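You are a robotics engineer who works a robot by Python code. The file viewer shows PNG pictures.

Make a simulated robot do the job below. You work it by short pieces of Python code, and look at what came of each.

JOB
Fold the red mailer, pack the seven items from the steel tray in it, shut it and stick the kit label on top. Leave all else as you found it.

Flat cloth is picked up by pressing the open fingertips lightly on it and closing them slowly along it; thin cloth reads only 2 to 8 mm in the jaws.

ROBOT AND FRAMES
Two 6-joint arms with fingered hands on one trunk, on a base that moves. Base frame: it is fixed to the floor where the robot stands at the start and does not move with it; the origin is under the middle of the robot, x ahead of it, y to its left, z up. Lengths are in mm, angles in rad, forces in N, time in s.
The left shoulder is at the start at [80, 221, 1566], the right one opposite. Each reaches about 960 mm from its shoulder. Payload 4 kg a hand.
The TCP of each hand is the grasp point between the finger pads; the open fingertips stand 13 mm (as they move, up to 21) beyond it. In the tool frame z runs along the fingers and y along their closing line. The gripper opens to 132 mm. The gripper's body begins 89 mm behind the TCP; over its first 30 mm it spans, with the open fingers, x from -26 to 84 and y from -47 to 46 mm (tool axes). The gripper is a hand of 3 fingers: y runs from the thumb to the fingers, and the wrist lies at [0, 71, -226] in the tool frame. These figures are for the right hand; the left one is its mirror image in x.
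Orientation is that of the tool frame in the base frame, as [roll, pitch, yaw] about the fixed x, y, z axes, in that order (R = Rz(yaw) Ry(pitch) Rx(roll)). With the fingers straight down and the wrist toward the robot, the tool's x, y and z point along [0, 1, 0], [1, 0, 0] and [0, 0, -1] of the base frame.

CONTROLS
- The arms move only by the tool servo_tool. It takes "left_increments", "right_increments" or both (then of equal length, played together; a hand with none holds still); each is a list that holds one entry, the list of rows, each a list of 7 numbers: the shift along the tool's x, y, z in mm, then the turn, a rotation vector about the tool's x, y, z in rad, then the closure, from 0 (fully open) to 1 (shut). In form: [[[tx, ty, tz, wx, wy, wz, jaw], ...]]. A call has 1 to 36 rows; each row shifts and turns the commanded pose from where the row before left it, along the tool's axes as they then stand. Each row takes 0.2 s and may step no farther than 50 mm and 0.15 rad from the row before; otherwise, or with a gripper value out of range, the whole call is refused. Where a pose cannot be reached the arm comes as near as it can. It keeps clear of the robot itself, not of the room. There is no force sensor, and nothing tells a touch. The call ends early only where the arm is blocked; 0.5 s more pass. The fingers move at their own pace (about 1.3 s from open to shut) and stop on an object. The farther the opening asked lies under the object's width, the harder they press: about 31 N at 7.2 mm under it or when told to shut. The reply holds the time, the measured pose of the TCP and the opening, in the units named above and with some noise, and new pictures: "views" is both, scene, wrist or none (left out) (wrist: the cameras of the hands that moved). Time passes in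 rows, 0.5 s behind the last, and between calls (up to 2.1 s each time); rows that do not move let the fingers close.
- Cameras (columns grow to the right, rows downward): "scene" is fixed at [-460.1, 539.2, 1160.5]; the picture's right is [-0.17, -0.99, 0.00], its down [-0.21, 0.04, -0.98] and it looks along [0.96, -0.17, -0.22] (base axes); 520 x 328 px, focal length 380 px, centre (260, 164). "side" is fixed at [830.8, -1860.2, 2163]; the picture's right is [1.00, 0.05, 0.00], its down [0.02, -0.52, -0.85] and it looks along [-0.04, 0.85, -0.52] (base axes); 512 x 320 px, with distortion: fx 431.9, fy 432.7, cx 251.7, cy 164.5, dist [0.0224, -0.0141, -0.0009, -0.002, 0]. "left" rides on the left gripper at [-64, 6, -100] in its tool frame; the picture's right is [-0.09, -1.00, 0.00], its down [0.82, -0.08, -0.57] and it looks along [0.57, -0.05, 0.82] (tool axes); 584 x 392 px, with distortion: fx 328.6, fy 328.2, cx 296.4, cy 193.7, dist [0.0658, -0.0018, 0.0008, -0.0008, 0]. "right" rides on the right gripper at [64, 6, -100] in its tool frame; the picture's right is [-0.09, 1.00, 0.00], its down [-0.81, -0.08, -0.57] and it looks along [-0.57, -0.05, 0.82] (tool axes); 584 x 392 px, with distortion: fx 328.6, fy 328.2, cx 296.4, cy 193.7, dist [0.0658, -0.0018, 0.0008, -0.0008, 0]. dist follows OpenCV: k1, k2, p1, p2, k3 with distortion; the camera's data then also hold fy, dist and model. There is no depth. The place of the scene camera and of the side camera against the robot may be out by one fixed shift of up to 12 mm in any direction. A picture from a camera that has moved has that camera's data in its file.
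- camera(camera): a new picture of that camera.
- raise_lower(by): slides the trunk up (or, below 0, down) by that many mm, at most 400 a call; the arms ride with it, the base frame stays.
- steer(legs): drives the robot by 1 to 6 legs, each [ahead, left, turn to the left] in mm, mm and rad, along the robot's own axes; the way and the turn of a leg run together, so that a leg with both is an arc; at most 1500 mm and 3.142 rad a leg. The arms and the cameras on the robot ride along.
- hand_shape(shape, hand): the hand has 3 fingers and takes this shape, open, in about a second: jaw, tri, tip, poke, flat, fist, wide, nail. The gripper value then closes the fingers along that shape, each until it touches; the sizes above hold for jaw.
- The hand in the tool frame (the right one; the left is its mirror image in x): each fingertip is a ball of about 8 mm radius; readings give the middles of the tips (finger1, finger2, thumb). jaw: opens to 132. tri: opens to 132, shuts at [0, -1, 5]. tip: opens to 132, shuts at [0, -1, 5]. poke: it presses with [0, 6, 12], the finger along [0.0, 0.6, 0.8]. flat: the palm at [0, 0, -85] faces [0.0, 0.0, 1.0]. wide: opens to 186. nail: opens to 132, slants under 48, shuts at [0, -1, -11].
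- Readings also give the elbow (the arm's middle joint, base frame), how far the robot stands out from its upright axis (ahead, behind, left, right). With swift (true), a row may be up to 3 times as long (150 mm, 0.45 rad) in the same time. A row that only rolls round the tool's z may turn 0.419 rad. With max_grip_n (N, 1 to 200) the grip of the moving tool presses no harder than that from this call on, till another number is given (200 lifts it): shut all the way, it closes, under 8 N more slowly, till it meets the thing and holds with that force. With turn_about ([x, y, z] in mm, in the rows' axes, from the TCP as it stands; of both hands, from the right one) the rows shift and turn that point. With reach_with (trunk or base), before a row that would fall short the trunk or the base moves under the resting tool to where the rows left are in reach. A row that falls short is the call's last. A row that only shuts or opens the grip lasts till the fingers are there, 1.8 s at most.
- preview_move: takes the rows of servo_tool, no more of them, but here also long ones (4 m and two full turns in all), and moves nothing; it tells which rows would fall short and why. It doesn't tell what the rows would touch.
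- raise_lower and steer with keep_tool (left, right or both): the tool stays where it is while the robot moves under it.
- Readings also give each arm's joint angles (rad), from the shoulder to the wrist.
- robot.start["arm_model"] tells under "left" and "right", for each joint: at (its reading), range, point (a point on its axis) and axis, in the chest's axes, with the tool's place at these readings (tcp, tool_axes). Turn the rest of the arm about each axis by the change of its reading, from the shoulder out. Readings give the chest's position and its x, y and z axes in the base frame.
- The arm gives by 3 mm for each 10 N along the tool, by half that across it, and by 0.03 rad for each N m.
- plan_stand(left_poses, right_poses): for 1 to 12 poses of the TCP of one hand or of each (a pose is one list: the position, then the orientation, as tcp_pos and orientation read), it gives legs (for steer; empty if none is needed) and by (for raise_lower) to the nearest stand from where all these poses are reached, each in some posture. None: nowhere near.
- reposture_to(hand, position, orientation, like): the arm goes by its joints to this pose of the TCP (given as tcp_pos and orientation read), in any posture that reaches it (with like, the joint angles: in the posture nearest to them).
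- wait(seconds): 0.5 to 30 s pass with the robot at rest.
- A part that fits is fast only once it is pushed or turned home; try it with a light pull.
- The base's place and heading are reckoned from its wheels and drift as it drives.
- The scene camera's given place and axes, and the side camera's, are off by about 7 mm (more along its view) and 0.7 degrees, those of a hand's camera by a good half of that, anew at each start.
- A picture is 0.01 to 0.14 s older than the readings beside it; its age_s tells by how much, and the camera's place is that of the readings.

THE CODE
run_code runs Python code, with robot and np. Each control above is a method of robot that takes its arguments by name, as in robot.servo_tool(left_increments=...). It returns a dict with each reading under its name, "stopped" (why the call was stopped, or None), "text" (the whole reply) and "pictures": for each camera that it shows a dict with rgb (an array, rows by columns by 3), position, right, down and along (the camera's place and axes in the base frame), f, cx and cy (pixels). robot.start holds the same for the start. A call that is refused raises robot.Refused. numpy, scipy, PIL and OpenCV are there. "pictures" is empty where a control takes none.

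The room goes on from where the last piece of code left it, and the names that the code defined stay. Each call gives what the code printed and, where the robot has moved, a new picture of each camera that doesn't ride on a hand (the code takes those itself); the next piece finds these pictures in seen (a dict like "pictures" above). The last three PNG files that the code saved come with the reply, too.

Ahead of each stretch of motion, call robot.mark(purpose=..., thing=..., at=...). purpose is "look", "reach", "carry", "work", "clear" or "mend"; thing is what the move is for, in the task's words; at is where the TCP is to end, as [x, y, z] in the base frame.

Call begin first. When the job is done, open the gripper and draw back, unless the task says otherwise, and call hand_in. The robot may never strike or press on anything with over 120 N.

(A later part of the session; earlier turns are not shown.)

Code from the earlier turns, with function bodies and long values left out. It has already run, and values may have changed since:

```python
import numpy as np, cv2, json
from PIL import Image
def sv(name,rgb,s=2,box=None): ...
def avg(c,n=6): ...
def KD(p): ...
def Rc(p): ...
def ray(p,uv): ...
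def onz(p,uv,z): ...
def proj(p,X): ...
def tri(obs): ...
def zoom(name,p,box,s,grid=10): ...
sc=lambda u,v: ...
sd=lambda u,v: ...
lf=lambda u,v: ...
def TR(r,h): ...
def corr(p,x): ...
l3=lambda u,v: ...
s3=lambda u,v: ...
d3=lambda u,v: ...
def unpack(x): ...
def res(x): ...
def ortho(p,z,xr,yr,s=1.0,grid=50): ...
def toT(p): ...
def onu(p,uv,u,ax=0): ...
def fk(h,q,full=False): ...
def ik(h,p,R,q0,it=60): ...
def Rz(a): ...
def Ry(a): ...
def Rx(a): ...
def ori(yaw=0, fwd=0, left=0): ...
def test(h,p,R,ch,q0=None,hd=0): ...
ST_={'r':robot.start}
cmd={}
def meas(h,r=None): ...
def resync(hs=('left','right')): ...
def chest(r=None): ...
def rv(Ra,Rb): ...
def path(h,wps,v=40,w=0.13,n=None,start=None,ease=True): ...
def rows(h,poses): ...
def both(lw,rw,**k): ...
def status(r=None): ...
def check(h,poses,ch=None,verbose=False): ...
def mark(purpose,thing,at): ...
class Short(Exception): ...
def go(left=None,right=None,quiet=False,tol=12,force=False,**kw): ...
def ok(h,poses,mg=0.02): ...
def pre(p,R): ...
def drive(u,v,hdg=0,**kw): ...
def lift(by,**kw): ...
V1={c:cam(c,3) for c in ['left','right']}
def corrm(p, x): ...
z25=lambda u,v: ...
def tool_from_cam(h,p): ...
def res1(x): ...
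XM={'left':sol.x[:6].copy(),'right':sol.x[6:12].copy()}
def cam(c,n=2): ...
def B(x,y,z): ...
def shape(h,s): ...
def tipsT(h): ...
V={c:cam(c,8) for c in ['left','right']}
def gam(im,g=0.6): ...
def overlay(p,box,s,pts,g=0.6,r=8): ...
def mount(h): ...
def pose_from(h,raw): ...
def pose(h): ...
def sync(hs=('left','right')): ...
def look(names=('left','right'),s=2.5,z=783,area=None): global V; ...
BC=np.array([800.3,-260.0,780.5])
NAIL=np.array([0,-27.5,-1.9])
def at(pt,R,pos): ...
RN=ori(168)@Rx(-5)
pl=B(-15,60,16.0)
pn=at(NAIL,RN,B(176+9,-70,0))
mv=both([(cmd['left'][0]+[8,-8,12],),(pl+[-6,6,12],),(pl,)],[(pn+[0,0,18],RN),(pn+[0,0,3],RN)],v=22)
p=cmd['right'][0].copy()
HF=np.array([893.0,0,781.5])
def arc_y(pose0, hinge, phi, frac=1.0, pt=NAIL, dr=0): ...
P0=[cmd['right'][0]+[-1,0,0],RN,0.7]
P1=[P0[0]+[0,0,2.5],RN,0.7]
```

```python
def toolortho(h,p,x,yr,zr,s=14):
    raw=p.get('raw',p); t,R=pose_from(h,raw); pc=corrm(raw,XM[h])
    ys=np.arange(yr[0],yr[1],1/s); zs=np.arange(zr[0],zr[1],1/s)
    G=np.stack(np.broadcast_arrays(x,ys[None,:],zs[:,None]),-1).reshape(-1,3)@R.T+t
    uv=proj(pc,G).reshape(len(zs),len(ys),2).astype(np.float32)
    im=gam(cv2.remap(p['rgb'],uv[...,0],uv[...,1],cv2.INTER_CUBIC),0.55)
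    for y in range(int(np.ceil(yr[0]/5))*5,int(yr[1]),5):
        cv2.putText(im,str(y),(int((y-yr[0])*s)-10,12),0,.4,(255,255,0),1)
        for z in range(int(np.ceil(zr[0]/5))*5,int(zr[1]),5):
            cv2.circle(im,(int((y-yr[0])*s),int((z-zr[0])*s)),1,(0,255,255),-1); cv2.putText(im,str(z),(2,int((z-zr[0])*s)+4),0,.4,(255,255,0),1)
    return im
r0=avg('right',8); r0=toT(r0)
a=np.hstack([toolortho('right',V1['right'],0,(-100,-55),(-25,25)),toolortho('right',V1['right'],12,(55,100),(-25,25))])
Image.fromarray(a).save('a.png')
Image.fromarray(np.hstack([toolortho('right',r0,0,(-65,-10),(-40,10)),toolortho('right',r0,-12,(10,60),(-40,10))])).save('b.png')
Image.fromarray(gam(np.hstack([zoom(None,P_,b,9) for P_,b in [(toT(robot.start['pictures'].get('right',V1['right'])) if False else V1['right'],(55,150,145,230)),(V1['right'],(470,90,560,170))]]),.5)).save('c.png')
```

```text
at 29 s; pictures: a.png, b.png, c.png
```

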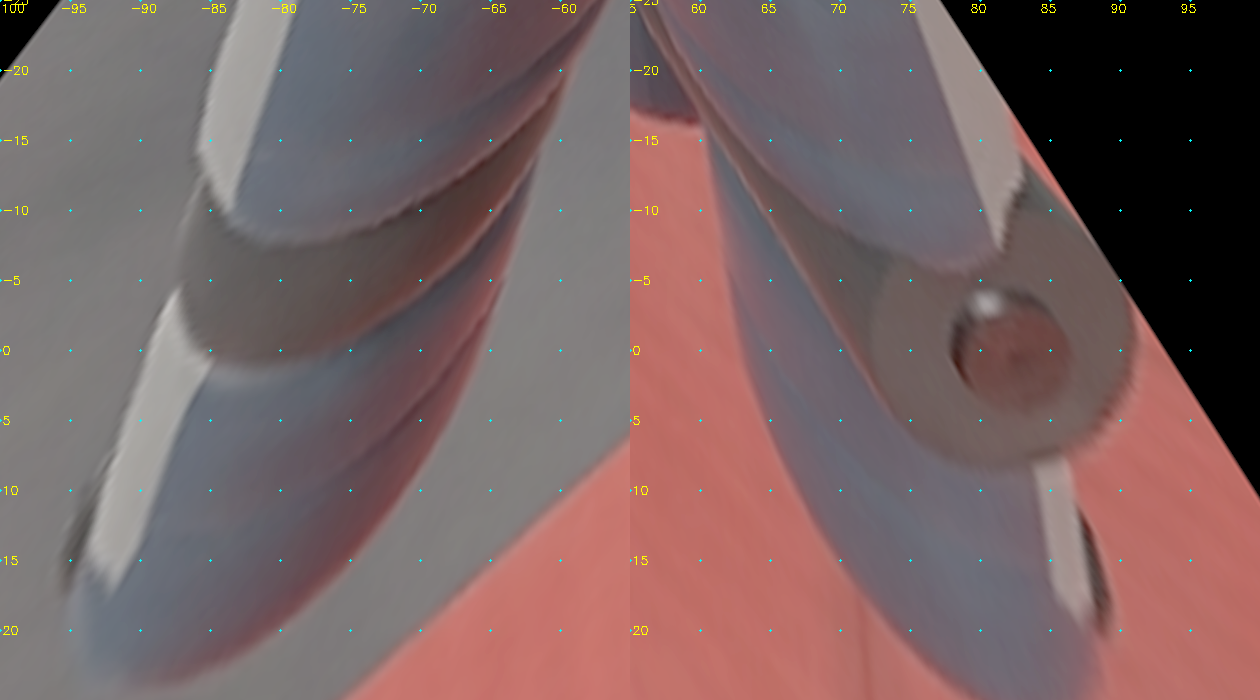

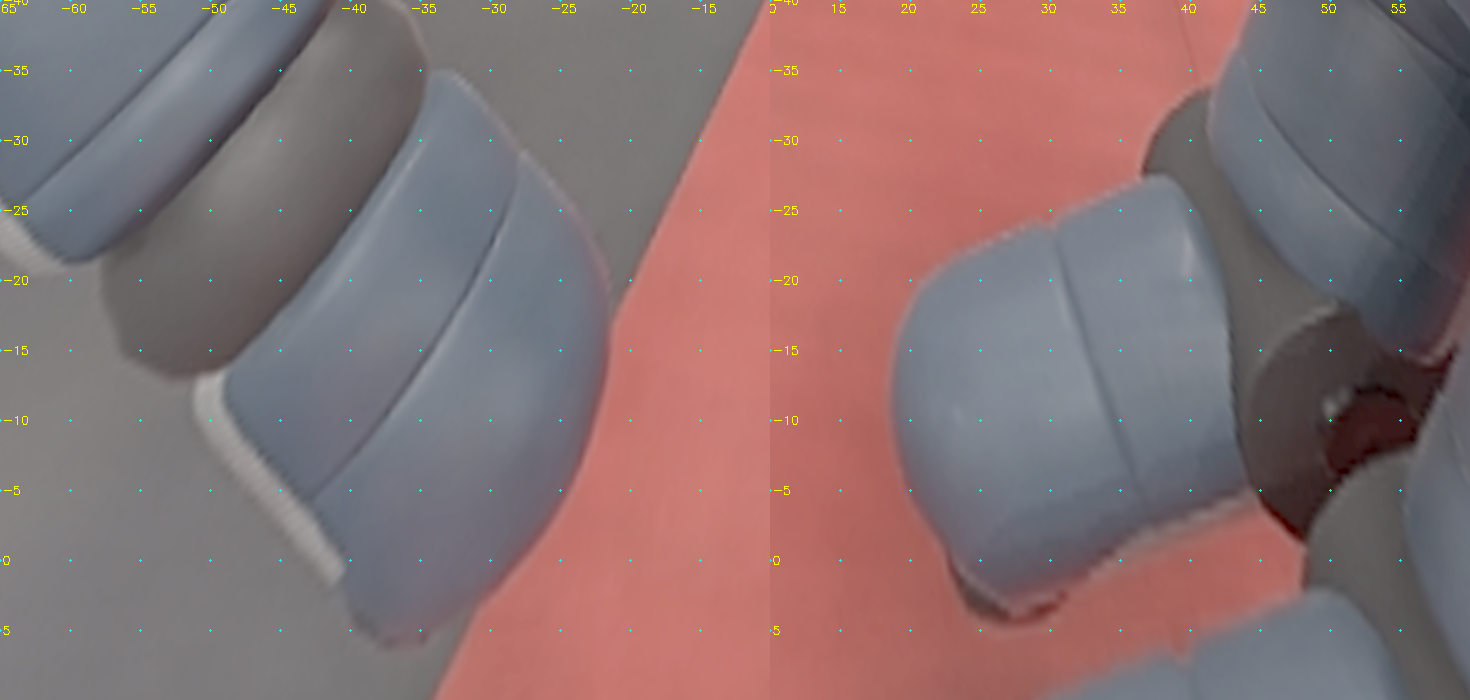

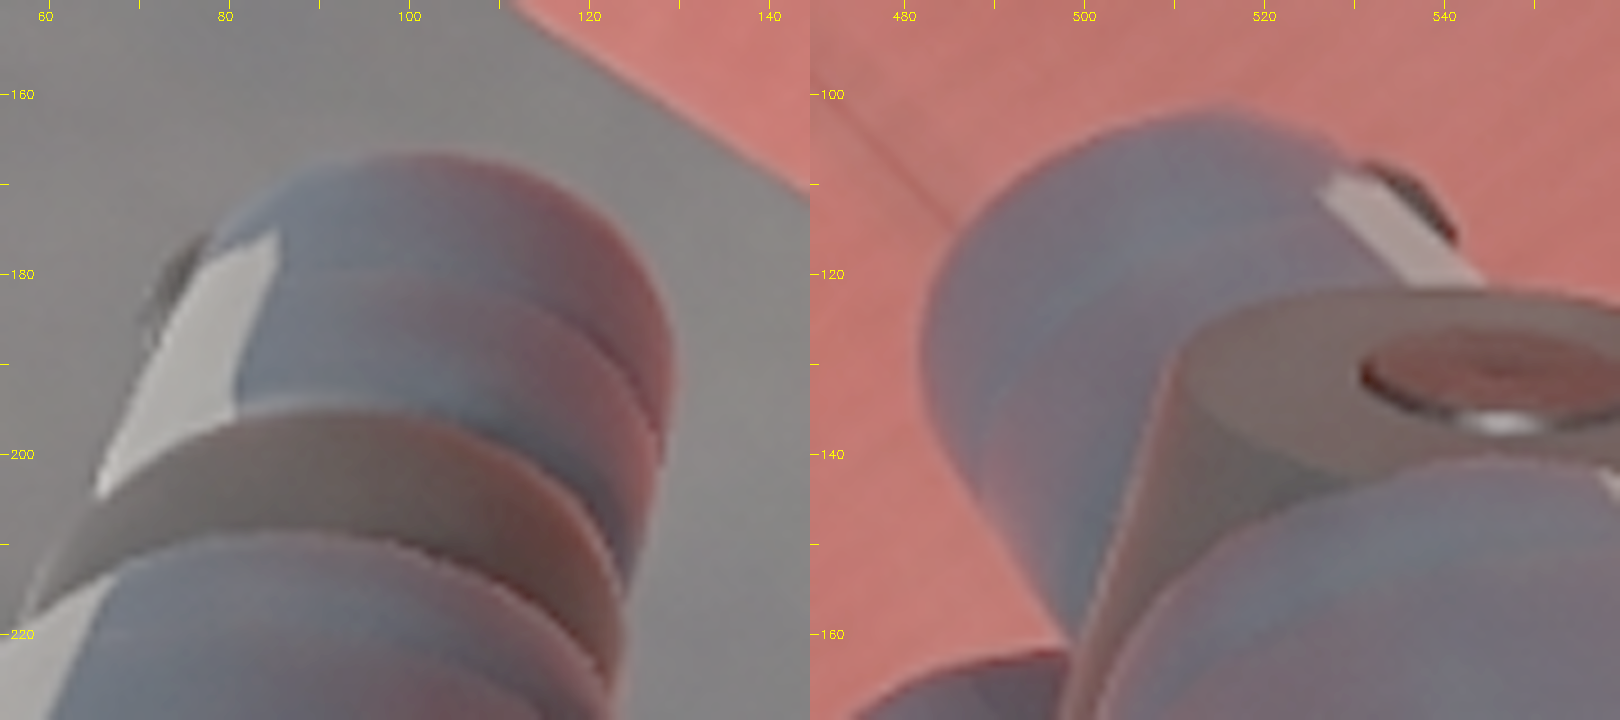

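```python
BC0=BC.copy(); d=np.array([-80,60,0.]); 
THUMB=np.array([0,-28.9,-11.7])
for yaw in (150,160,170):
  for tilt in (25,32):
    R=ori(yaw)@Rx(-tilt); p=at(THUMB,R,B(176+8,-60,9.5)+d)
    q,ep,er,P=test('right',p,R,chest()[0],ST_['r']['right_joint angles']); print(yaw,tilt,p.round(),q,round(ep),P[5].round())
RH=ori(-135)@Ry(25)@Rx(-2.1); print(RH@[-11.6,73.8,5.3],RH@[0,-74.9,4.4])
q,ep,er,P=test('left',B(-15,60,15)+d,RH,chest()[0],ST_['r']['left_joint angles']); print(q,ep,P.round())
```

```text
150 25 [ 877. -244.  792.] [-0.14  0.74  0.    0.56 -0.18 -1.1  -2.42] 0 [ 904. -260. 1026.]
150 32 [ 878. -245.  795.] [-0.11  0.86  0.    0.35 -0.09 -1.1  -2.47] 11 [ 920. -275. 1030.]
160 25 [ 875. -249.  792.] [-0.14  0.74  0.    0.56 -0.14 -1.08 -2.6 ] 0 [ 904. -260. 1026.]
160 32 [ 875. -249.  795.] [-0.12  0.8   0.    0.46 -0.07 -1.14 -2.65] 13 [ 916. -272. 1033.]
170 25 [ 874. -255.  792.] [-0.14  0.74  0.    0.56 -0.09 -1.06 -2.79] 0 [ 904. -260. 1026.]
170 32 [ 874. -255.  795.] [-0.12  0.82  0.    0.43 -0.04 -1.12 -2.83] 14 [ 918. -267. 1033.]
[-58.95 -45.63  -7.25] [54.95 50.68 -6.47]
[-0.65 -0.07  0.    1.68 -0.65 -1.18 -1.43] 0.0006447738083815148 [[ 308.  100. 1506.]
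 [ 308.   99. 1402.]
 [ 302.  104. 1290.]
 [ 319.   91. 1025.]
 [ 408.   24.  992.]
 [ 593. -116. 1002.]
 [ 640. -102.  952.]]
at 29 s; pictures: none, as the robot has not moved
```

```python
RN=ori(165)@Rx(-28)
pl=B(-15,60,13.5)
mark('mend','red mailer',pl+d)
pr=at(THUMB,RN,B(176+12,-60,30)+d)
L1=path('left',[(cmd['left'][0]+[0,0,12],RH,0.2),(pl+[0,0,9],RH,0.0),(pl,RH,0.0)],v=8)
L2=path('left',[(pl+d,)],start=L1[-1],v=20)
R1=path('right',[(cmd['right'][0]+[-40,30,35],ori(166)@Rx(-10)),(pr,RN)],n=len(L1)+len(L2)+1)
go(left=L1+[L1[-1]]+L2,right=R1)
BC=BC0+d
print(tipsT('left'))
look(s=2)
Image.fromarray(np.vstack([ortho(V[h],782,(660,960),(-520,140),2,50) for h in V])).save('o.png')
```

```text
{"left joints allow a turn about the tool's z of": [1.047, -4.887], "right joints allow a turn about the tool's z of": [0.349, -0.175]}
left [ 707.1 -139.9  796.7] err [1.8 0.1 2.7] rot [-0.6 -0.6 -0. ] gap 131.9 q [-0.65 -0.08  0.    1.7  -0.66 -1.17 -1.43]
right [ 878.3 -251.9  814.9] err [-0.   0.1  1.2] rot [0.2 0.  0.1] gap 40.4 q [-0.13  0.76  0.    0.6  -0.08 -1.16 -2.73]
t 32.2 chest [ 234.  -122.6 1401.7] stopped None
[[ 647.97 -185.25  789.01]
 [ 662.87 -200.67  800.26]
 [ 761.81  -88.73  790.41]]
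at 32 s; pictures: scene, side, left.png, right.png, o.png
```

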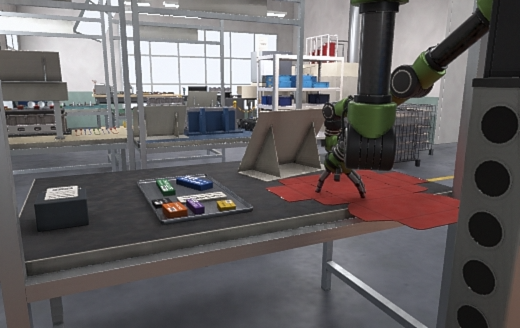

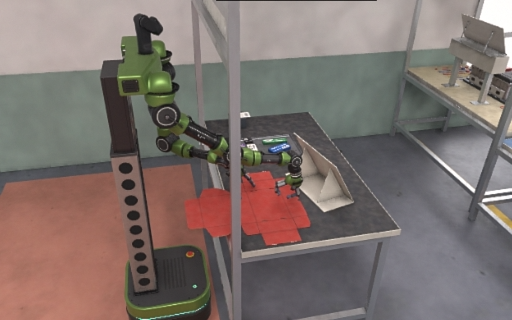

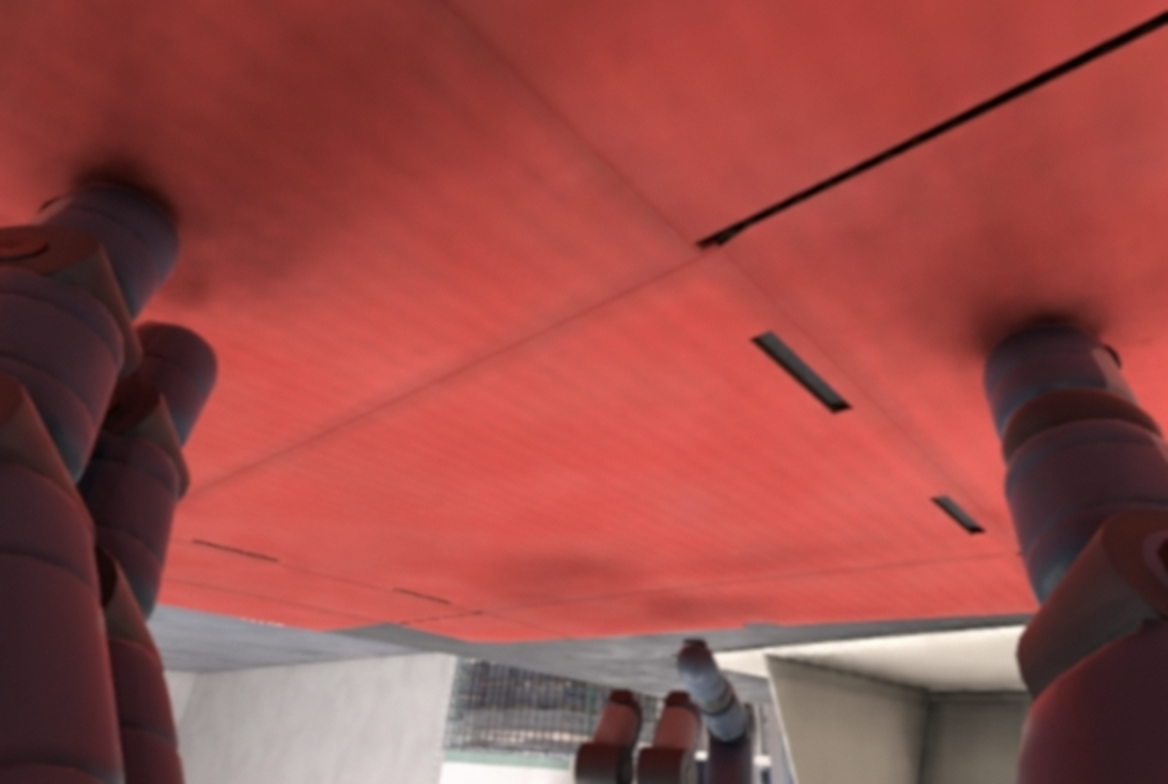

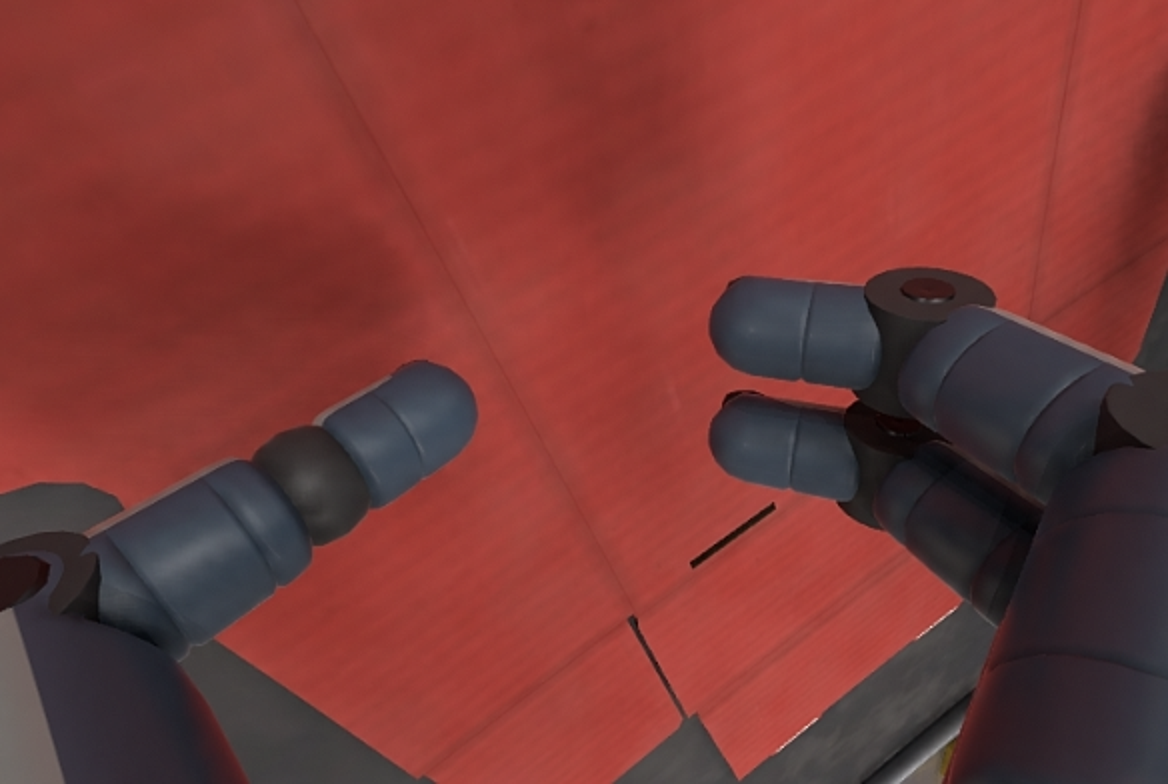

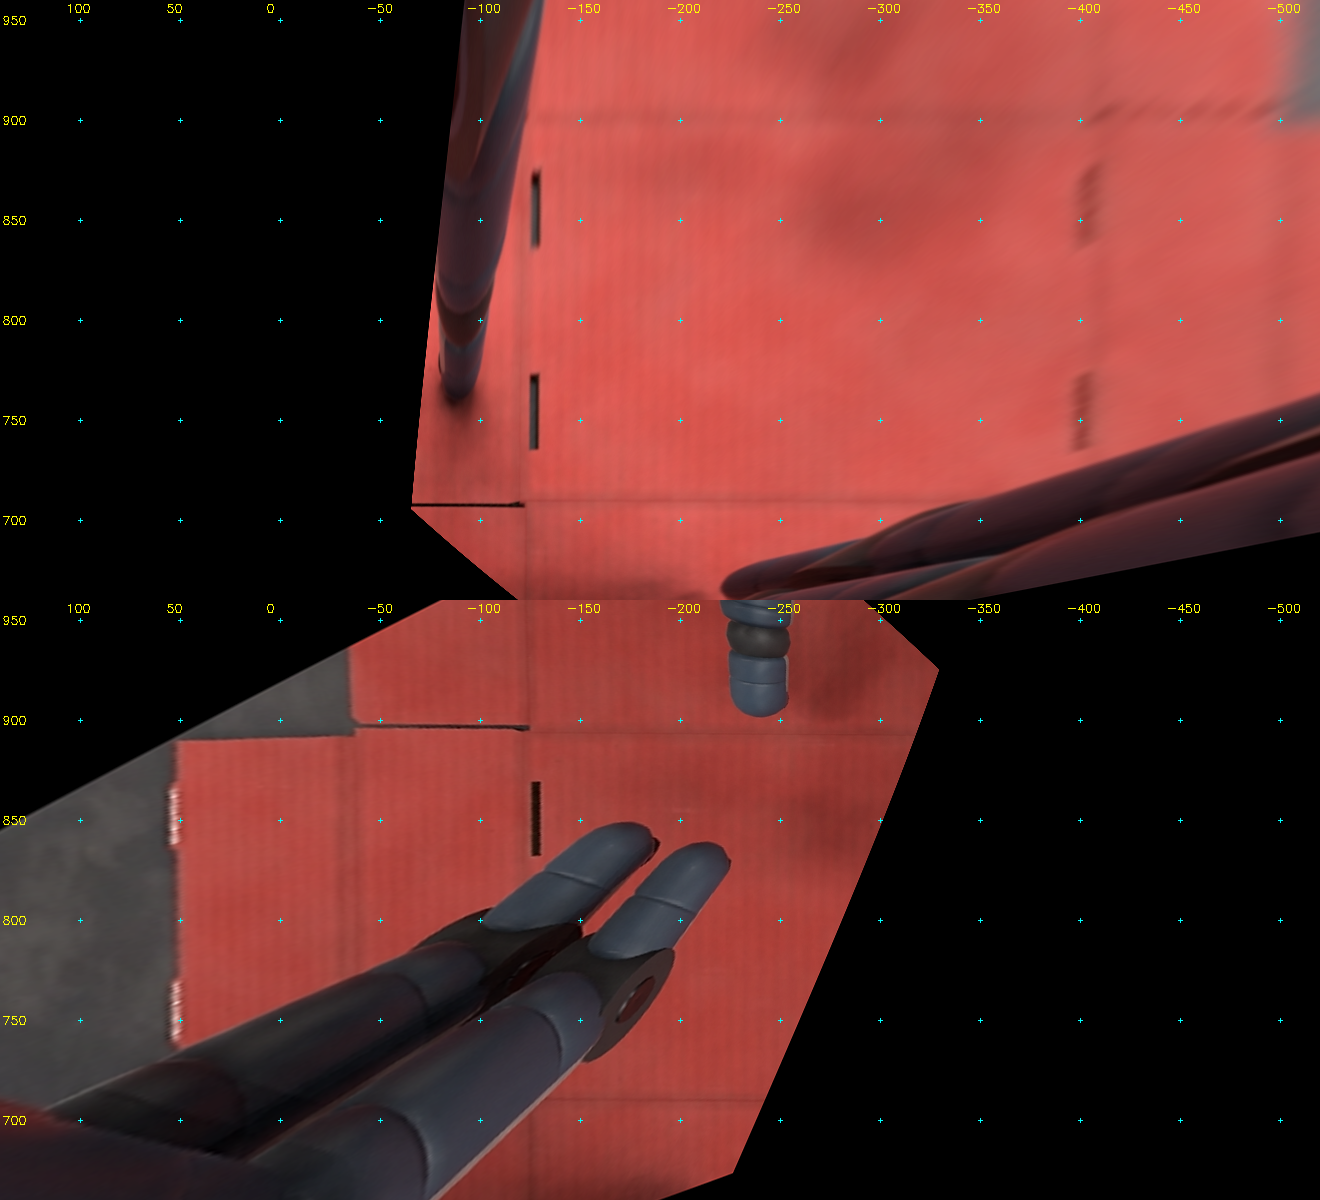

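```python
BC=np.array([802.0,-260.0,780.5])
Ra=ori(165)@Rx(-5)
def th(pos,R,j=0.7): return (at(THUMB,R,pos),R,j)
OFFR=np.array([0,0.5,1.5])   # the right hand reads this much above its command
mark('mend','red mailer',B(176-30,0,2))
R1=path('right',[th(B(170,0,26)-OFFR,Ra),th(B(179,0,14)-OFFR,Ra),th(B(178,0,9.0)-OFFR,Ra)],v=22,w=0.12)
L1=path('left',[(cmd['left'][0]+[0,-8,18],),(B(-95,60,32),)],n=len(R1))
go(left=L1,right=R1)
print(tipsT('right'))
mark('carry','red mailer',B(176-110,0,10))
go(right=path('right',[th(B(160,0,8.8)-OFFR,Ra),th(B(130,0,8.8)-OFFR,ori(165)@Rx(-12)),th(B(88,0,8.8)-OFFR,RN)],v=15,w=0.07))
print(tipsT('right'))
look(s=2)
Image.fromarray(np.vstack([ortho(V[h],782,(620,1000),(-520,140),2,50) for h in V])).save('o.png')
```

```text
{"left joints allow a turn about the tool's z of": [1.222, -4.887], "right joints allow a turn about the tool's z of": [0.175, -0.175]}
left [ 705.4 -198.7  814.6] err [-1.6  1.3  2.1] rot [ 0.  -0.4 -0.2] gap 131.8 q [-0.77  0.02  0.    1.64 -0.7  -1.28 -1.35]
right [ 950.2 -252.   782.4] err [-1.   0.7  3.5] rot [-0.1  0.   0.2] gap 40.4 q [-0.18  0.75  0.    0.52 -0.37 -0.74 -2.5 ]
t 33.9 chest [ 234.1 -122.5 1401.6] stopped None
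[[ 922.67 -256.63  795.79]
 [ 928.56 -234.81  795.86]
 [ 979.26 -259.52  791.51]]
{"right joints allow a turn about the tool's z of": [0.349, -0.175]}
left [ 705.5 -198.6  814.4] err [-1.5  1.4  1.9] rot [-0.  -0.3 -0.1] gap 131.8 q [-0.77  0.02  0.    1.64 -0.7  -1.28 -1.35]
right [ 858.2 -250.9  793.6] err [-1.9  1.6  2.6] rot [0.4 0.1 0.2] gap 39.5 q [-0.14  0.69  0.    0.67 -0.08 -1.16 -2.72]
t 36.4 chest [ 234.7 -122.6 1401.3] stopped None
[[ 837.68 -257.49  815.82]
 [ 843.6  -235.68  816.  ]
 [ 888.37 -258.65  790.18]]
at 36 s; pictures: scene, side, left.png, right.png, o.png
```

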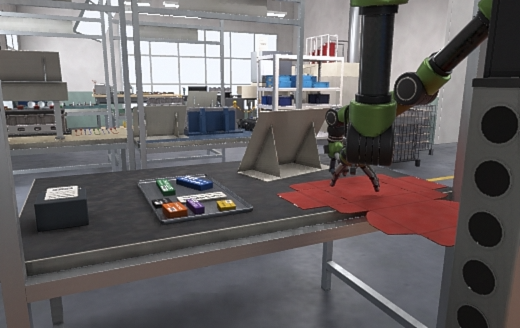

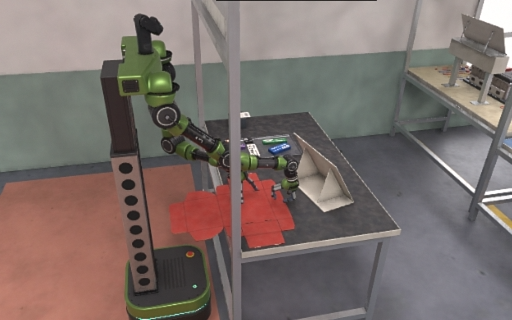

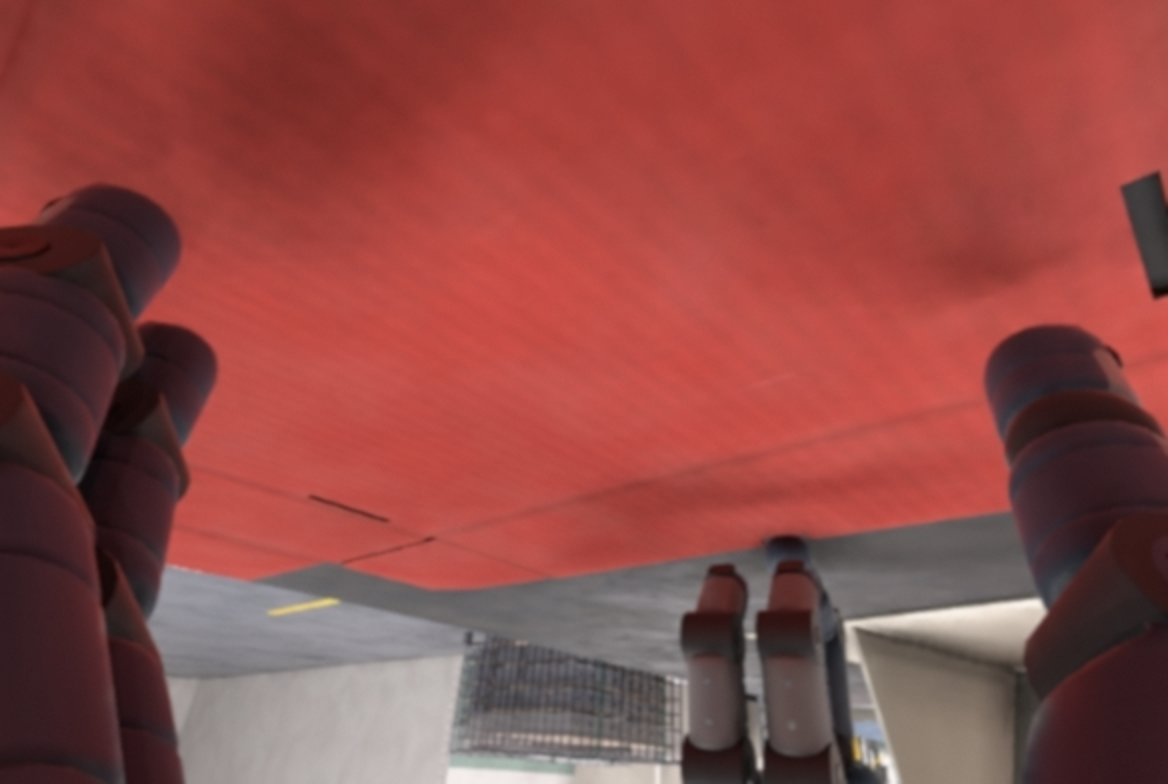

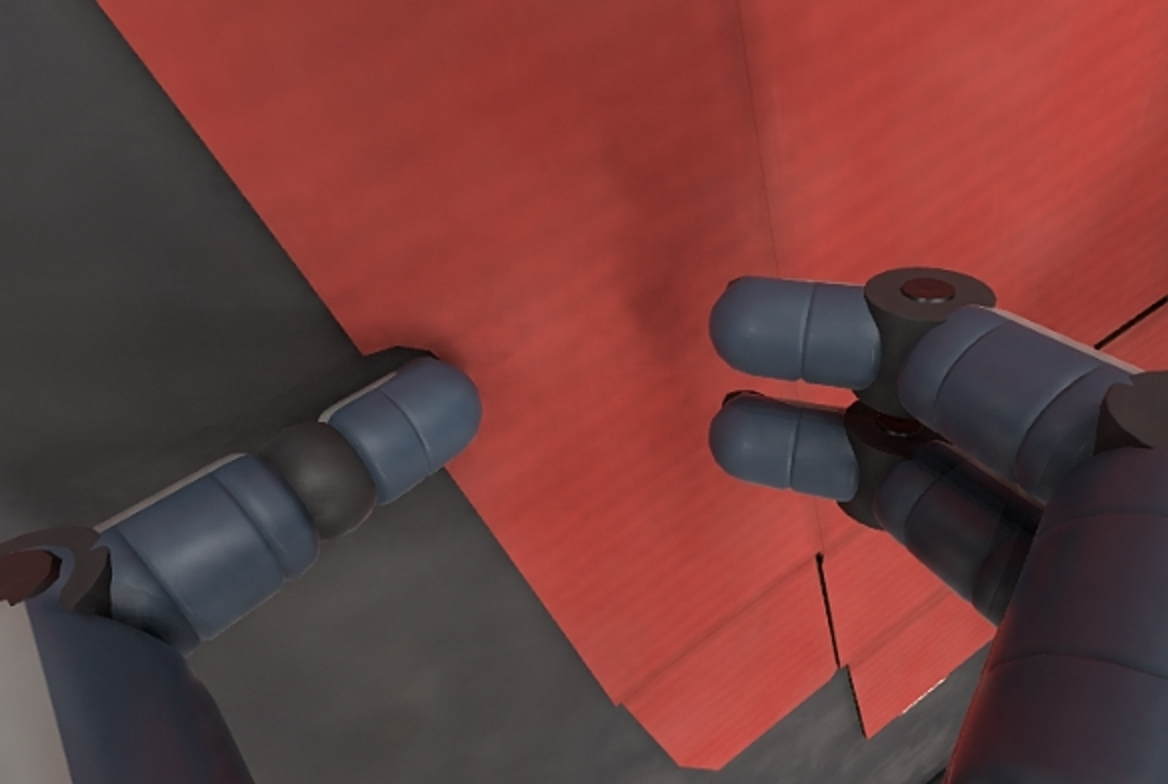

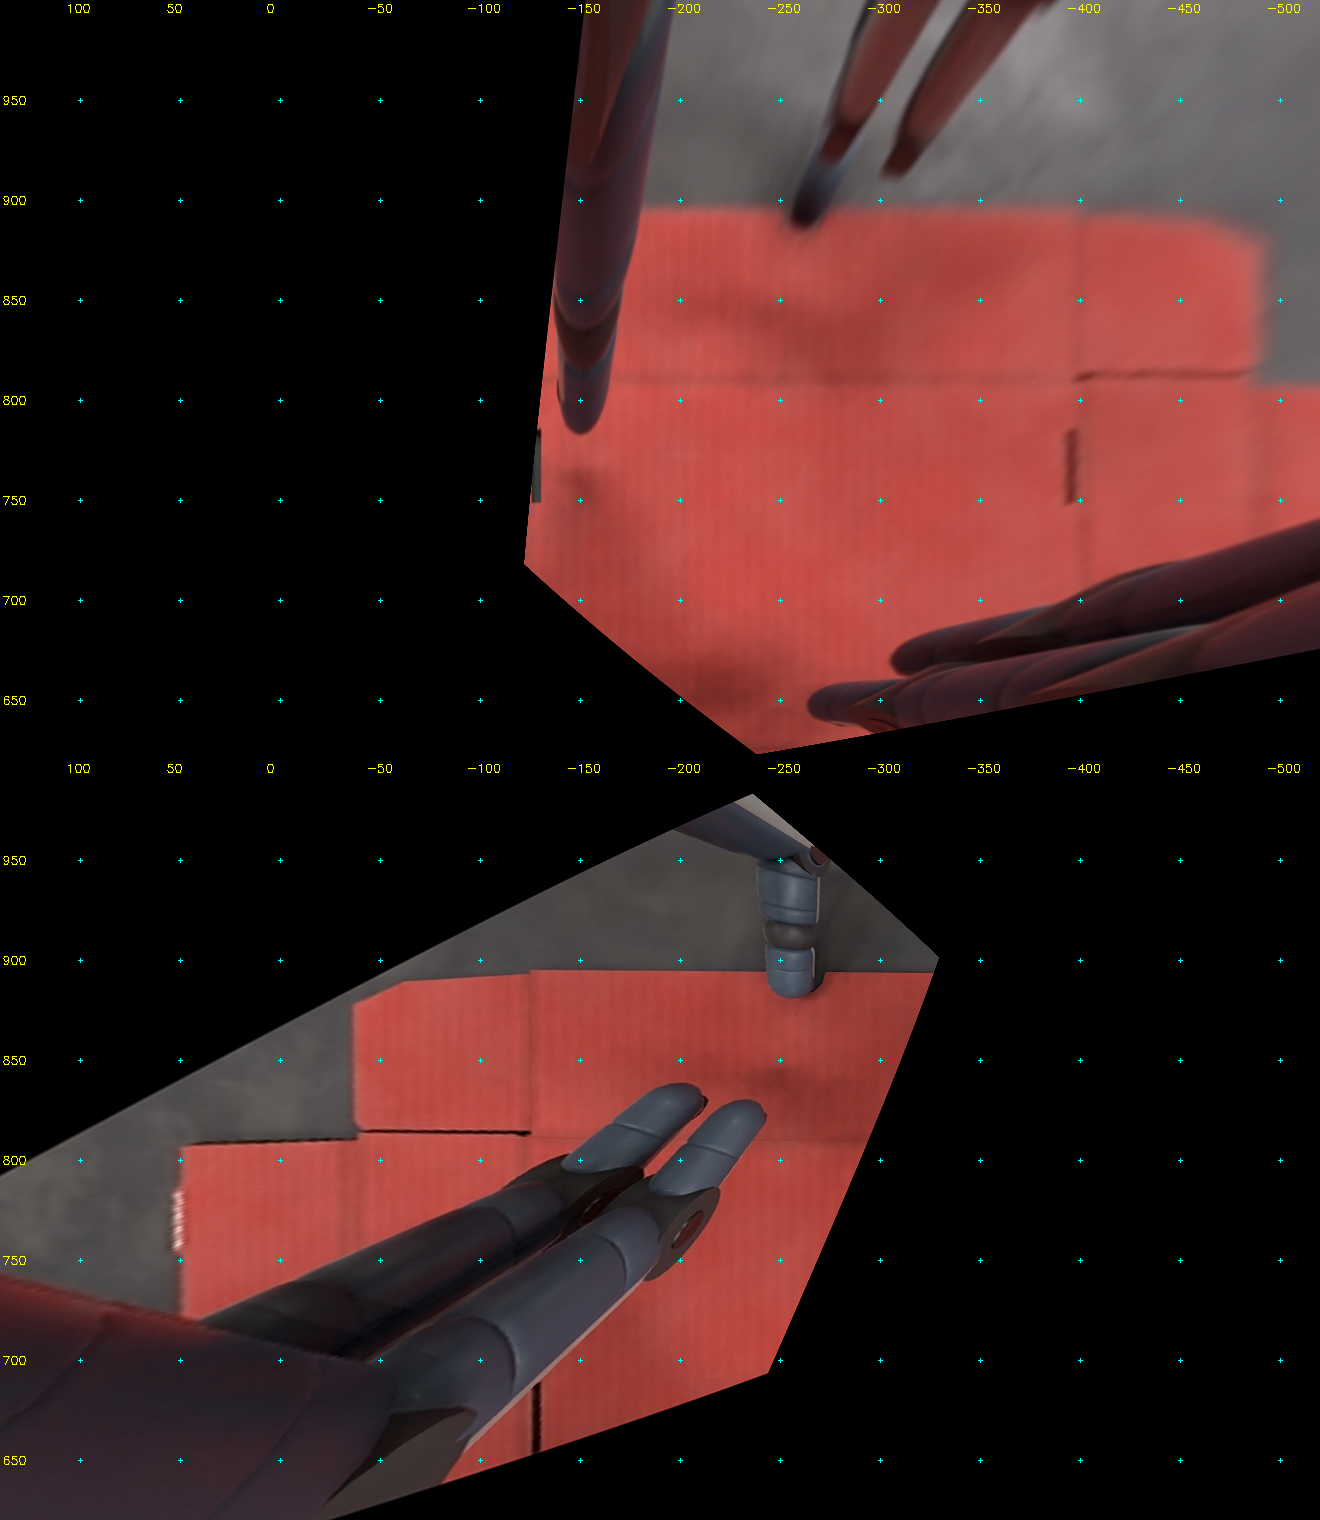

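```python
BC=np.array([718.5,-260.5,780.5])
mark('reach','red mailer base',B(-15,60,14))
go(left=path('left',[(B(-15,60,13.0),)],v=8),quiet=True)
mark('work','red mailer front wall',B(150,0,30))
P0=list(cmd['right']); 
def sh(P,d): return [P[0]+np.array(d,float),P[1],P[2]]
go(right=[sh(P0,[-1,0,-0.5]),sh(P0,[-2.5,0,-0.5])]); print(tipsT('right')[2],ST_['r']['right_fingertips'][2])
Va=cam('right',3)
go(right=[sh(P0,[-2.5,0,1.5]),sh(P0,[-2.5,0,4]),sh(P0,[-2.7,0,7]),sh(P0,[-3,0,10])]); print(tipsT('right')[2],ST_['r']['right_fingertips'][2])
look(s=2)
Image.fromarray(gam(np.hstack([zoom(None,Va,(130,120,290,280),5),zoom(None,V['right'],(130,120,290,280),5)]))).save('o.png')
```

```text
{"left joints allow a turn about the tool's z of": [1.047, -4.712]}
{"right joints allow a turn about the tool's z of": [0.524, -0.175]}
left [ 703.3 -198.5  798.1] err [-0.2  2.   4.6] rot [-0.4 -0.3 -0.3] gap 132.1 q [-0.77  0.02  0.    1.6  -0.7  -1.25 -1.32]
right [ 855.9 -252.   792. ] err [-1.7  0.5  1.5] rot [ 0.2 -0.   0.2] gap 40.9 q [-0.14  0.68  0.    0.69 -0.08 -1.17 -2.73]
t 38.4 chest [ 234.5 -122.  1401.7] stopped None
[ 887.21 -260.78  788.19] [0.5, -30.5, -11.9]
{"right joints allow a turn about the tool's z of": [0.524, -0.175]}
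left [ 703.1 -198.8  798. ] err [-0.4  1.7  4.5] rot [-0.4 -0.4 -0.2] gap 132.1 q [-0.78  0.02  0.    1.59 -0.7  -1.25 -1.32]
right [ 856.9 -251.4  803.3] err [-0.1  1.1  2.3] rot [0.2 0.  0.3] gap 39.0 q [-0.14  0.66  0.    0.75 -0.08 -1.21 -2.73]
t 39.8 chest [ 234.1 -122.1 1401.7] stopped None
[ 886.48 -258.67  799.84] [-0.4, -28.5, -11.3]
at 40 s; pictures: scene, side, left.png, right.png, o.png
```

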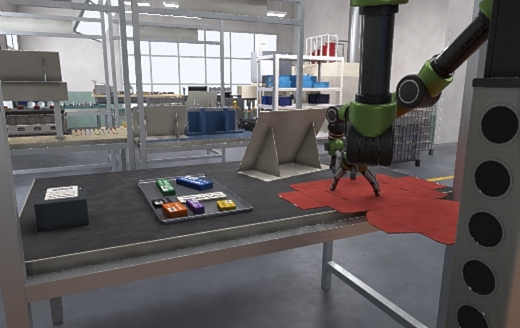

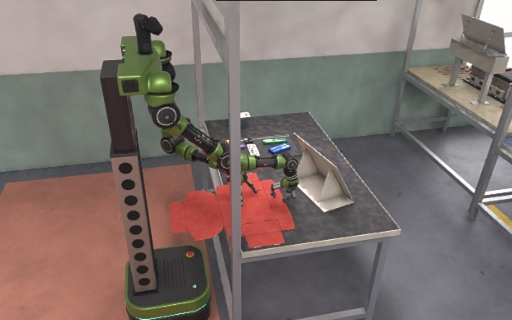

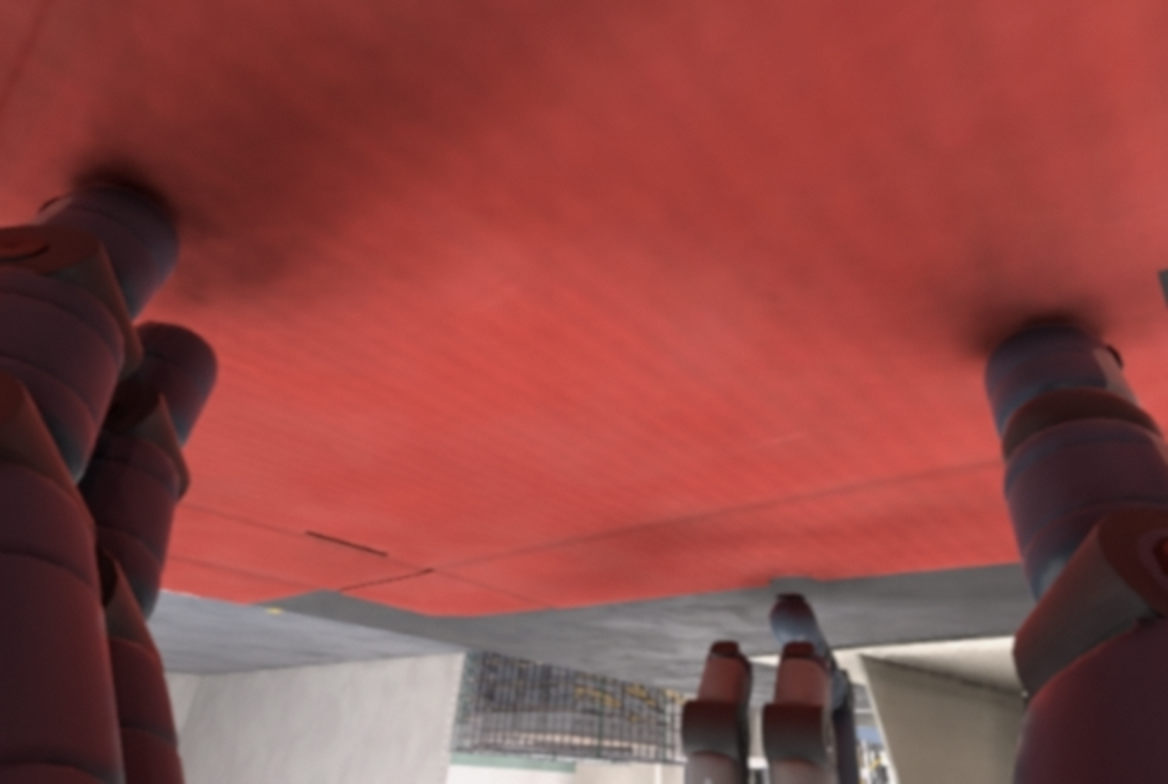

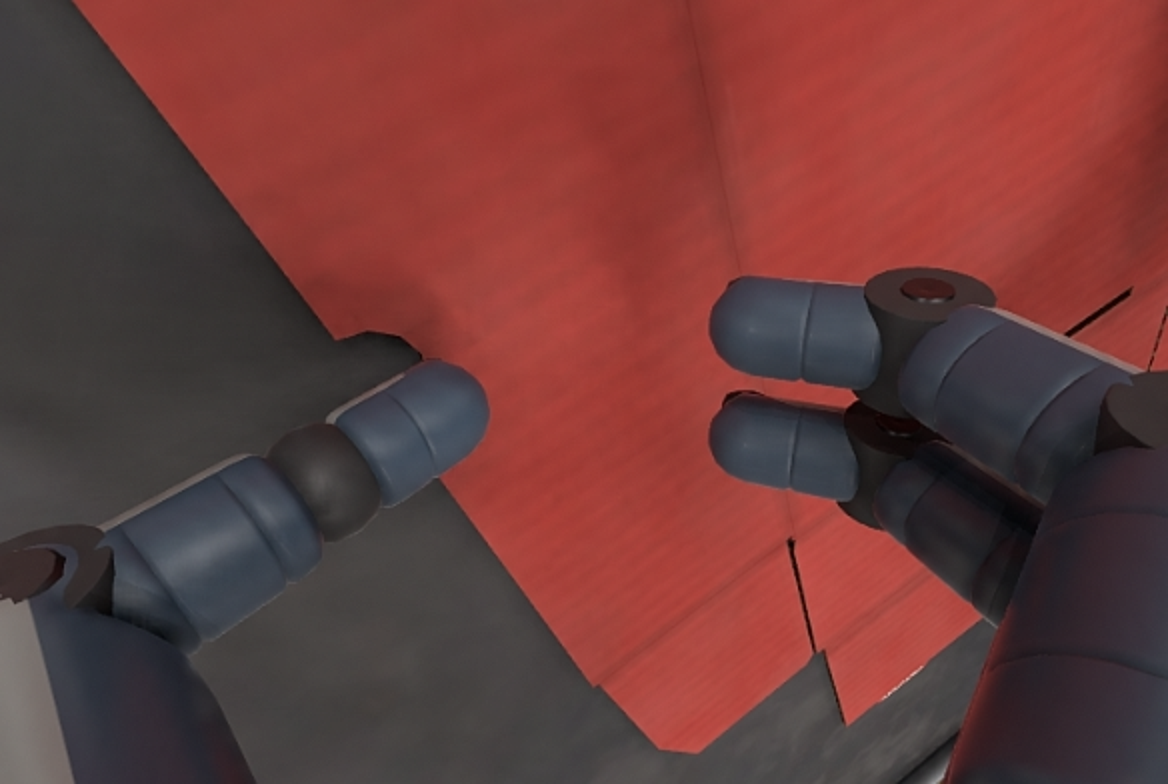

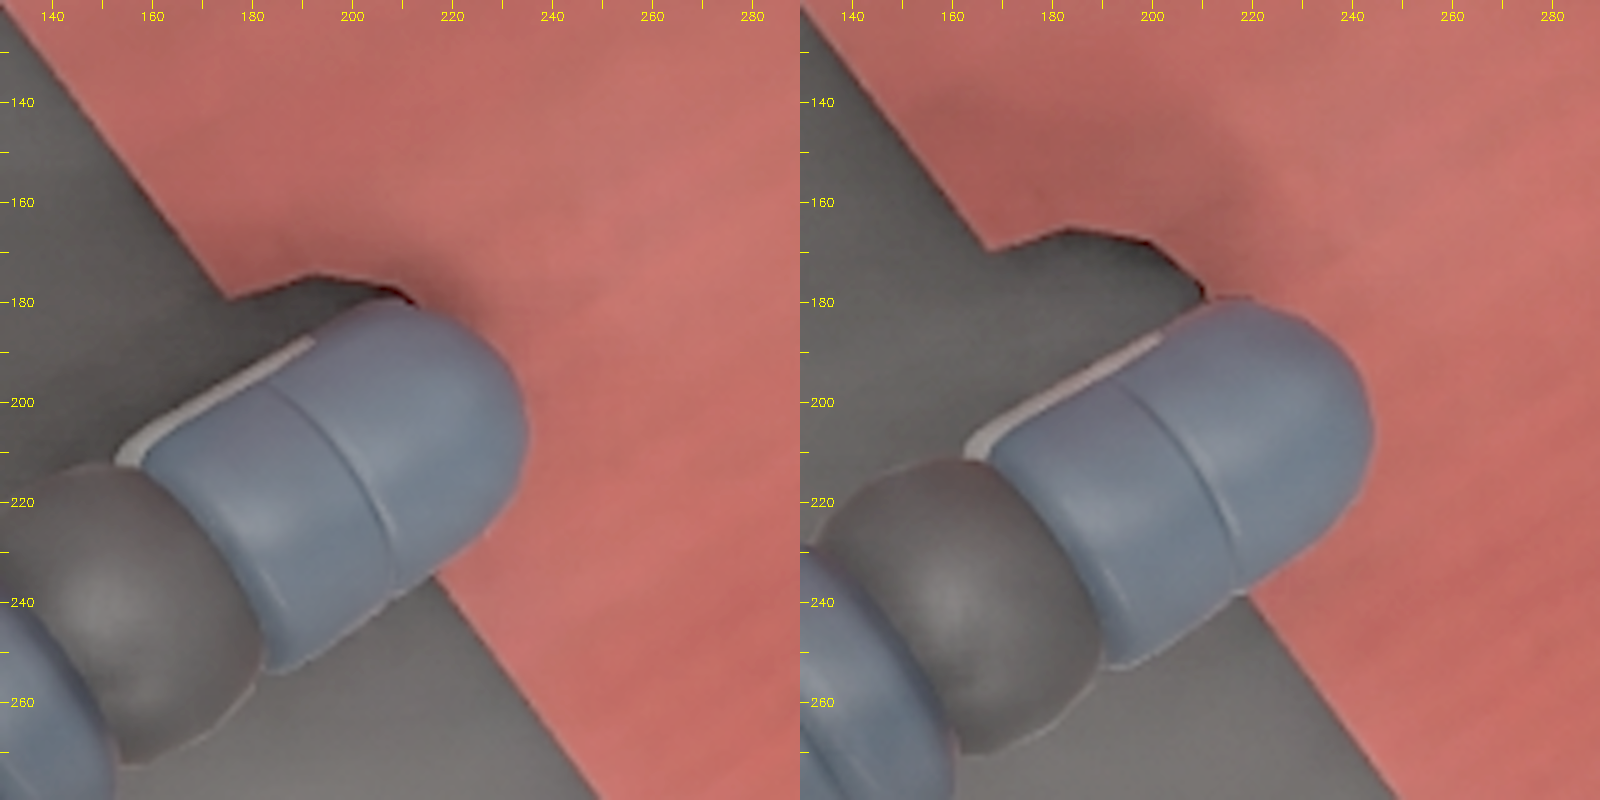

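```python
OFFL=np.array([-1,1.4,2.0]); OFFR=np.array([-0.7,1,2.0])
F1L=np.array([-11.6,73.8,5.3])
RS=ori(-135)@Ry(25)@Rx(12)
mark('work','red mailer front wall',(608,-200,810))
L1=path('left',[(cmd['left'][0]+[-10,0,14],),(at(F1L,RS,[556,-244,802])-OFFL,RS),(at(F1L,RS,[554,-244,787.0])-OFFL,RS)],v=25)
R1=path('right',[th(B(190,-25,20)-OFFR,RN,0.65),th(B(192,-65,10.5)-OFFR,RN,0.65)],n=len(L1)-2)
check('left',L1); check('right',R1)
go(left=L1,right=R1)
print(tipsT('left'),tipsT('right'),ST_['r']['right_fingertips'])
look(s=2)
sd_=cam('side',3); sc_=cam('scene',3)
Image.fromarray(np.vstack([zoom(None,sd_,(160,160,330,255),7),zoom(None,sc_,(270,160,440,250),7)])).save('o.png')
```

```text
left 6 rows; ik miss 0.0 limit margin 0.39 max dq 0.1 post axis dist 322 q end [-1.12 -0.08  0.    1.67 -0.98 -1.6  -1.05] elb [ 314.   92. 1025.] wr [ 463. -217.  995.]
right 4 rows; ik miss 0.8 limit margin 0.18 max dq 0.18 post axis dist 195 q end [-0.02  0.92  0.    0.21 -0.07 -0.93 -2.82] elb [ 629. -336. 1205.] wr [ 922. -330. 1025.]
{"left joints allow a turn about the tool's z of": [1.571, -4.189], "right joints allow a turn about the tool's z of": [0.175, 0.0]}
left [ 607.8 -195.3  808.7] err [1.3 1.1 0.2] rot [-0.2 -0.2 -0.3] gap 131.7 q [-1.13 -0.09  0.    1.69 -0.98 -1.6  -1.04]
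right [ 879.7 -318.3  795.2] err [-1.6  0.1  3. ] rot [0.3 0.  0.3] gap 46.2 q [-0.02  0.79  0.    0.49 -0.06 -1.08 -2.84]
t 41.6 chest [ 234.3 -121.9 1399.7] stopped None
[[ 555.   -243.87  785.47]
 [ 570.64 -259.4   795.92]
 [ 657.06 -139.89  819.02]] [[ 854.52 -325.    819.59]
 [ 861.32 -301.14  818.99]
 [ 912.84 -327.24  790.92]] [[12.7, 31.5, -10.9], [-12.1, 30.7, -10.5], [0.2, -32.3, -12.4]]
at 42 s; pictures: scene, side, left.png, right.png, o.png
```

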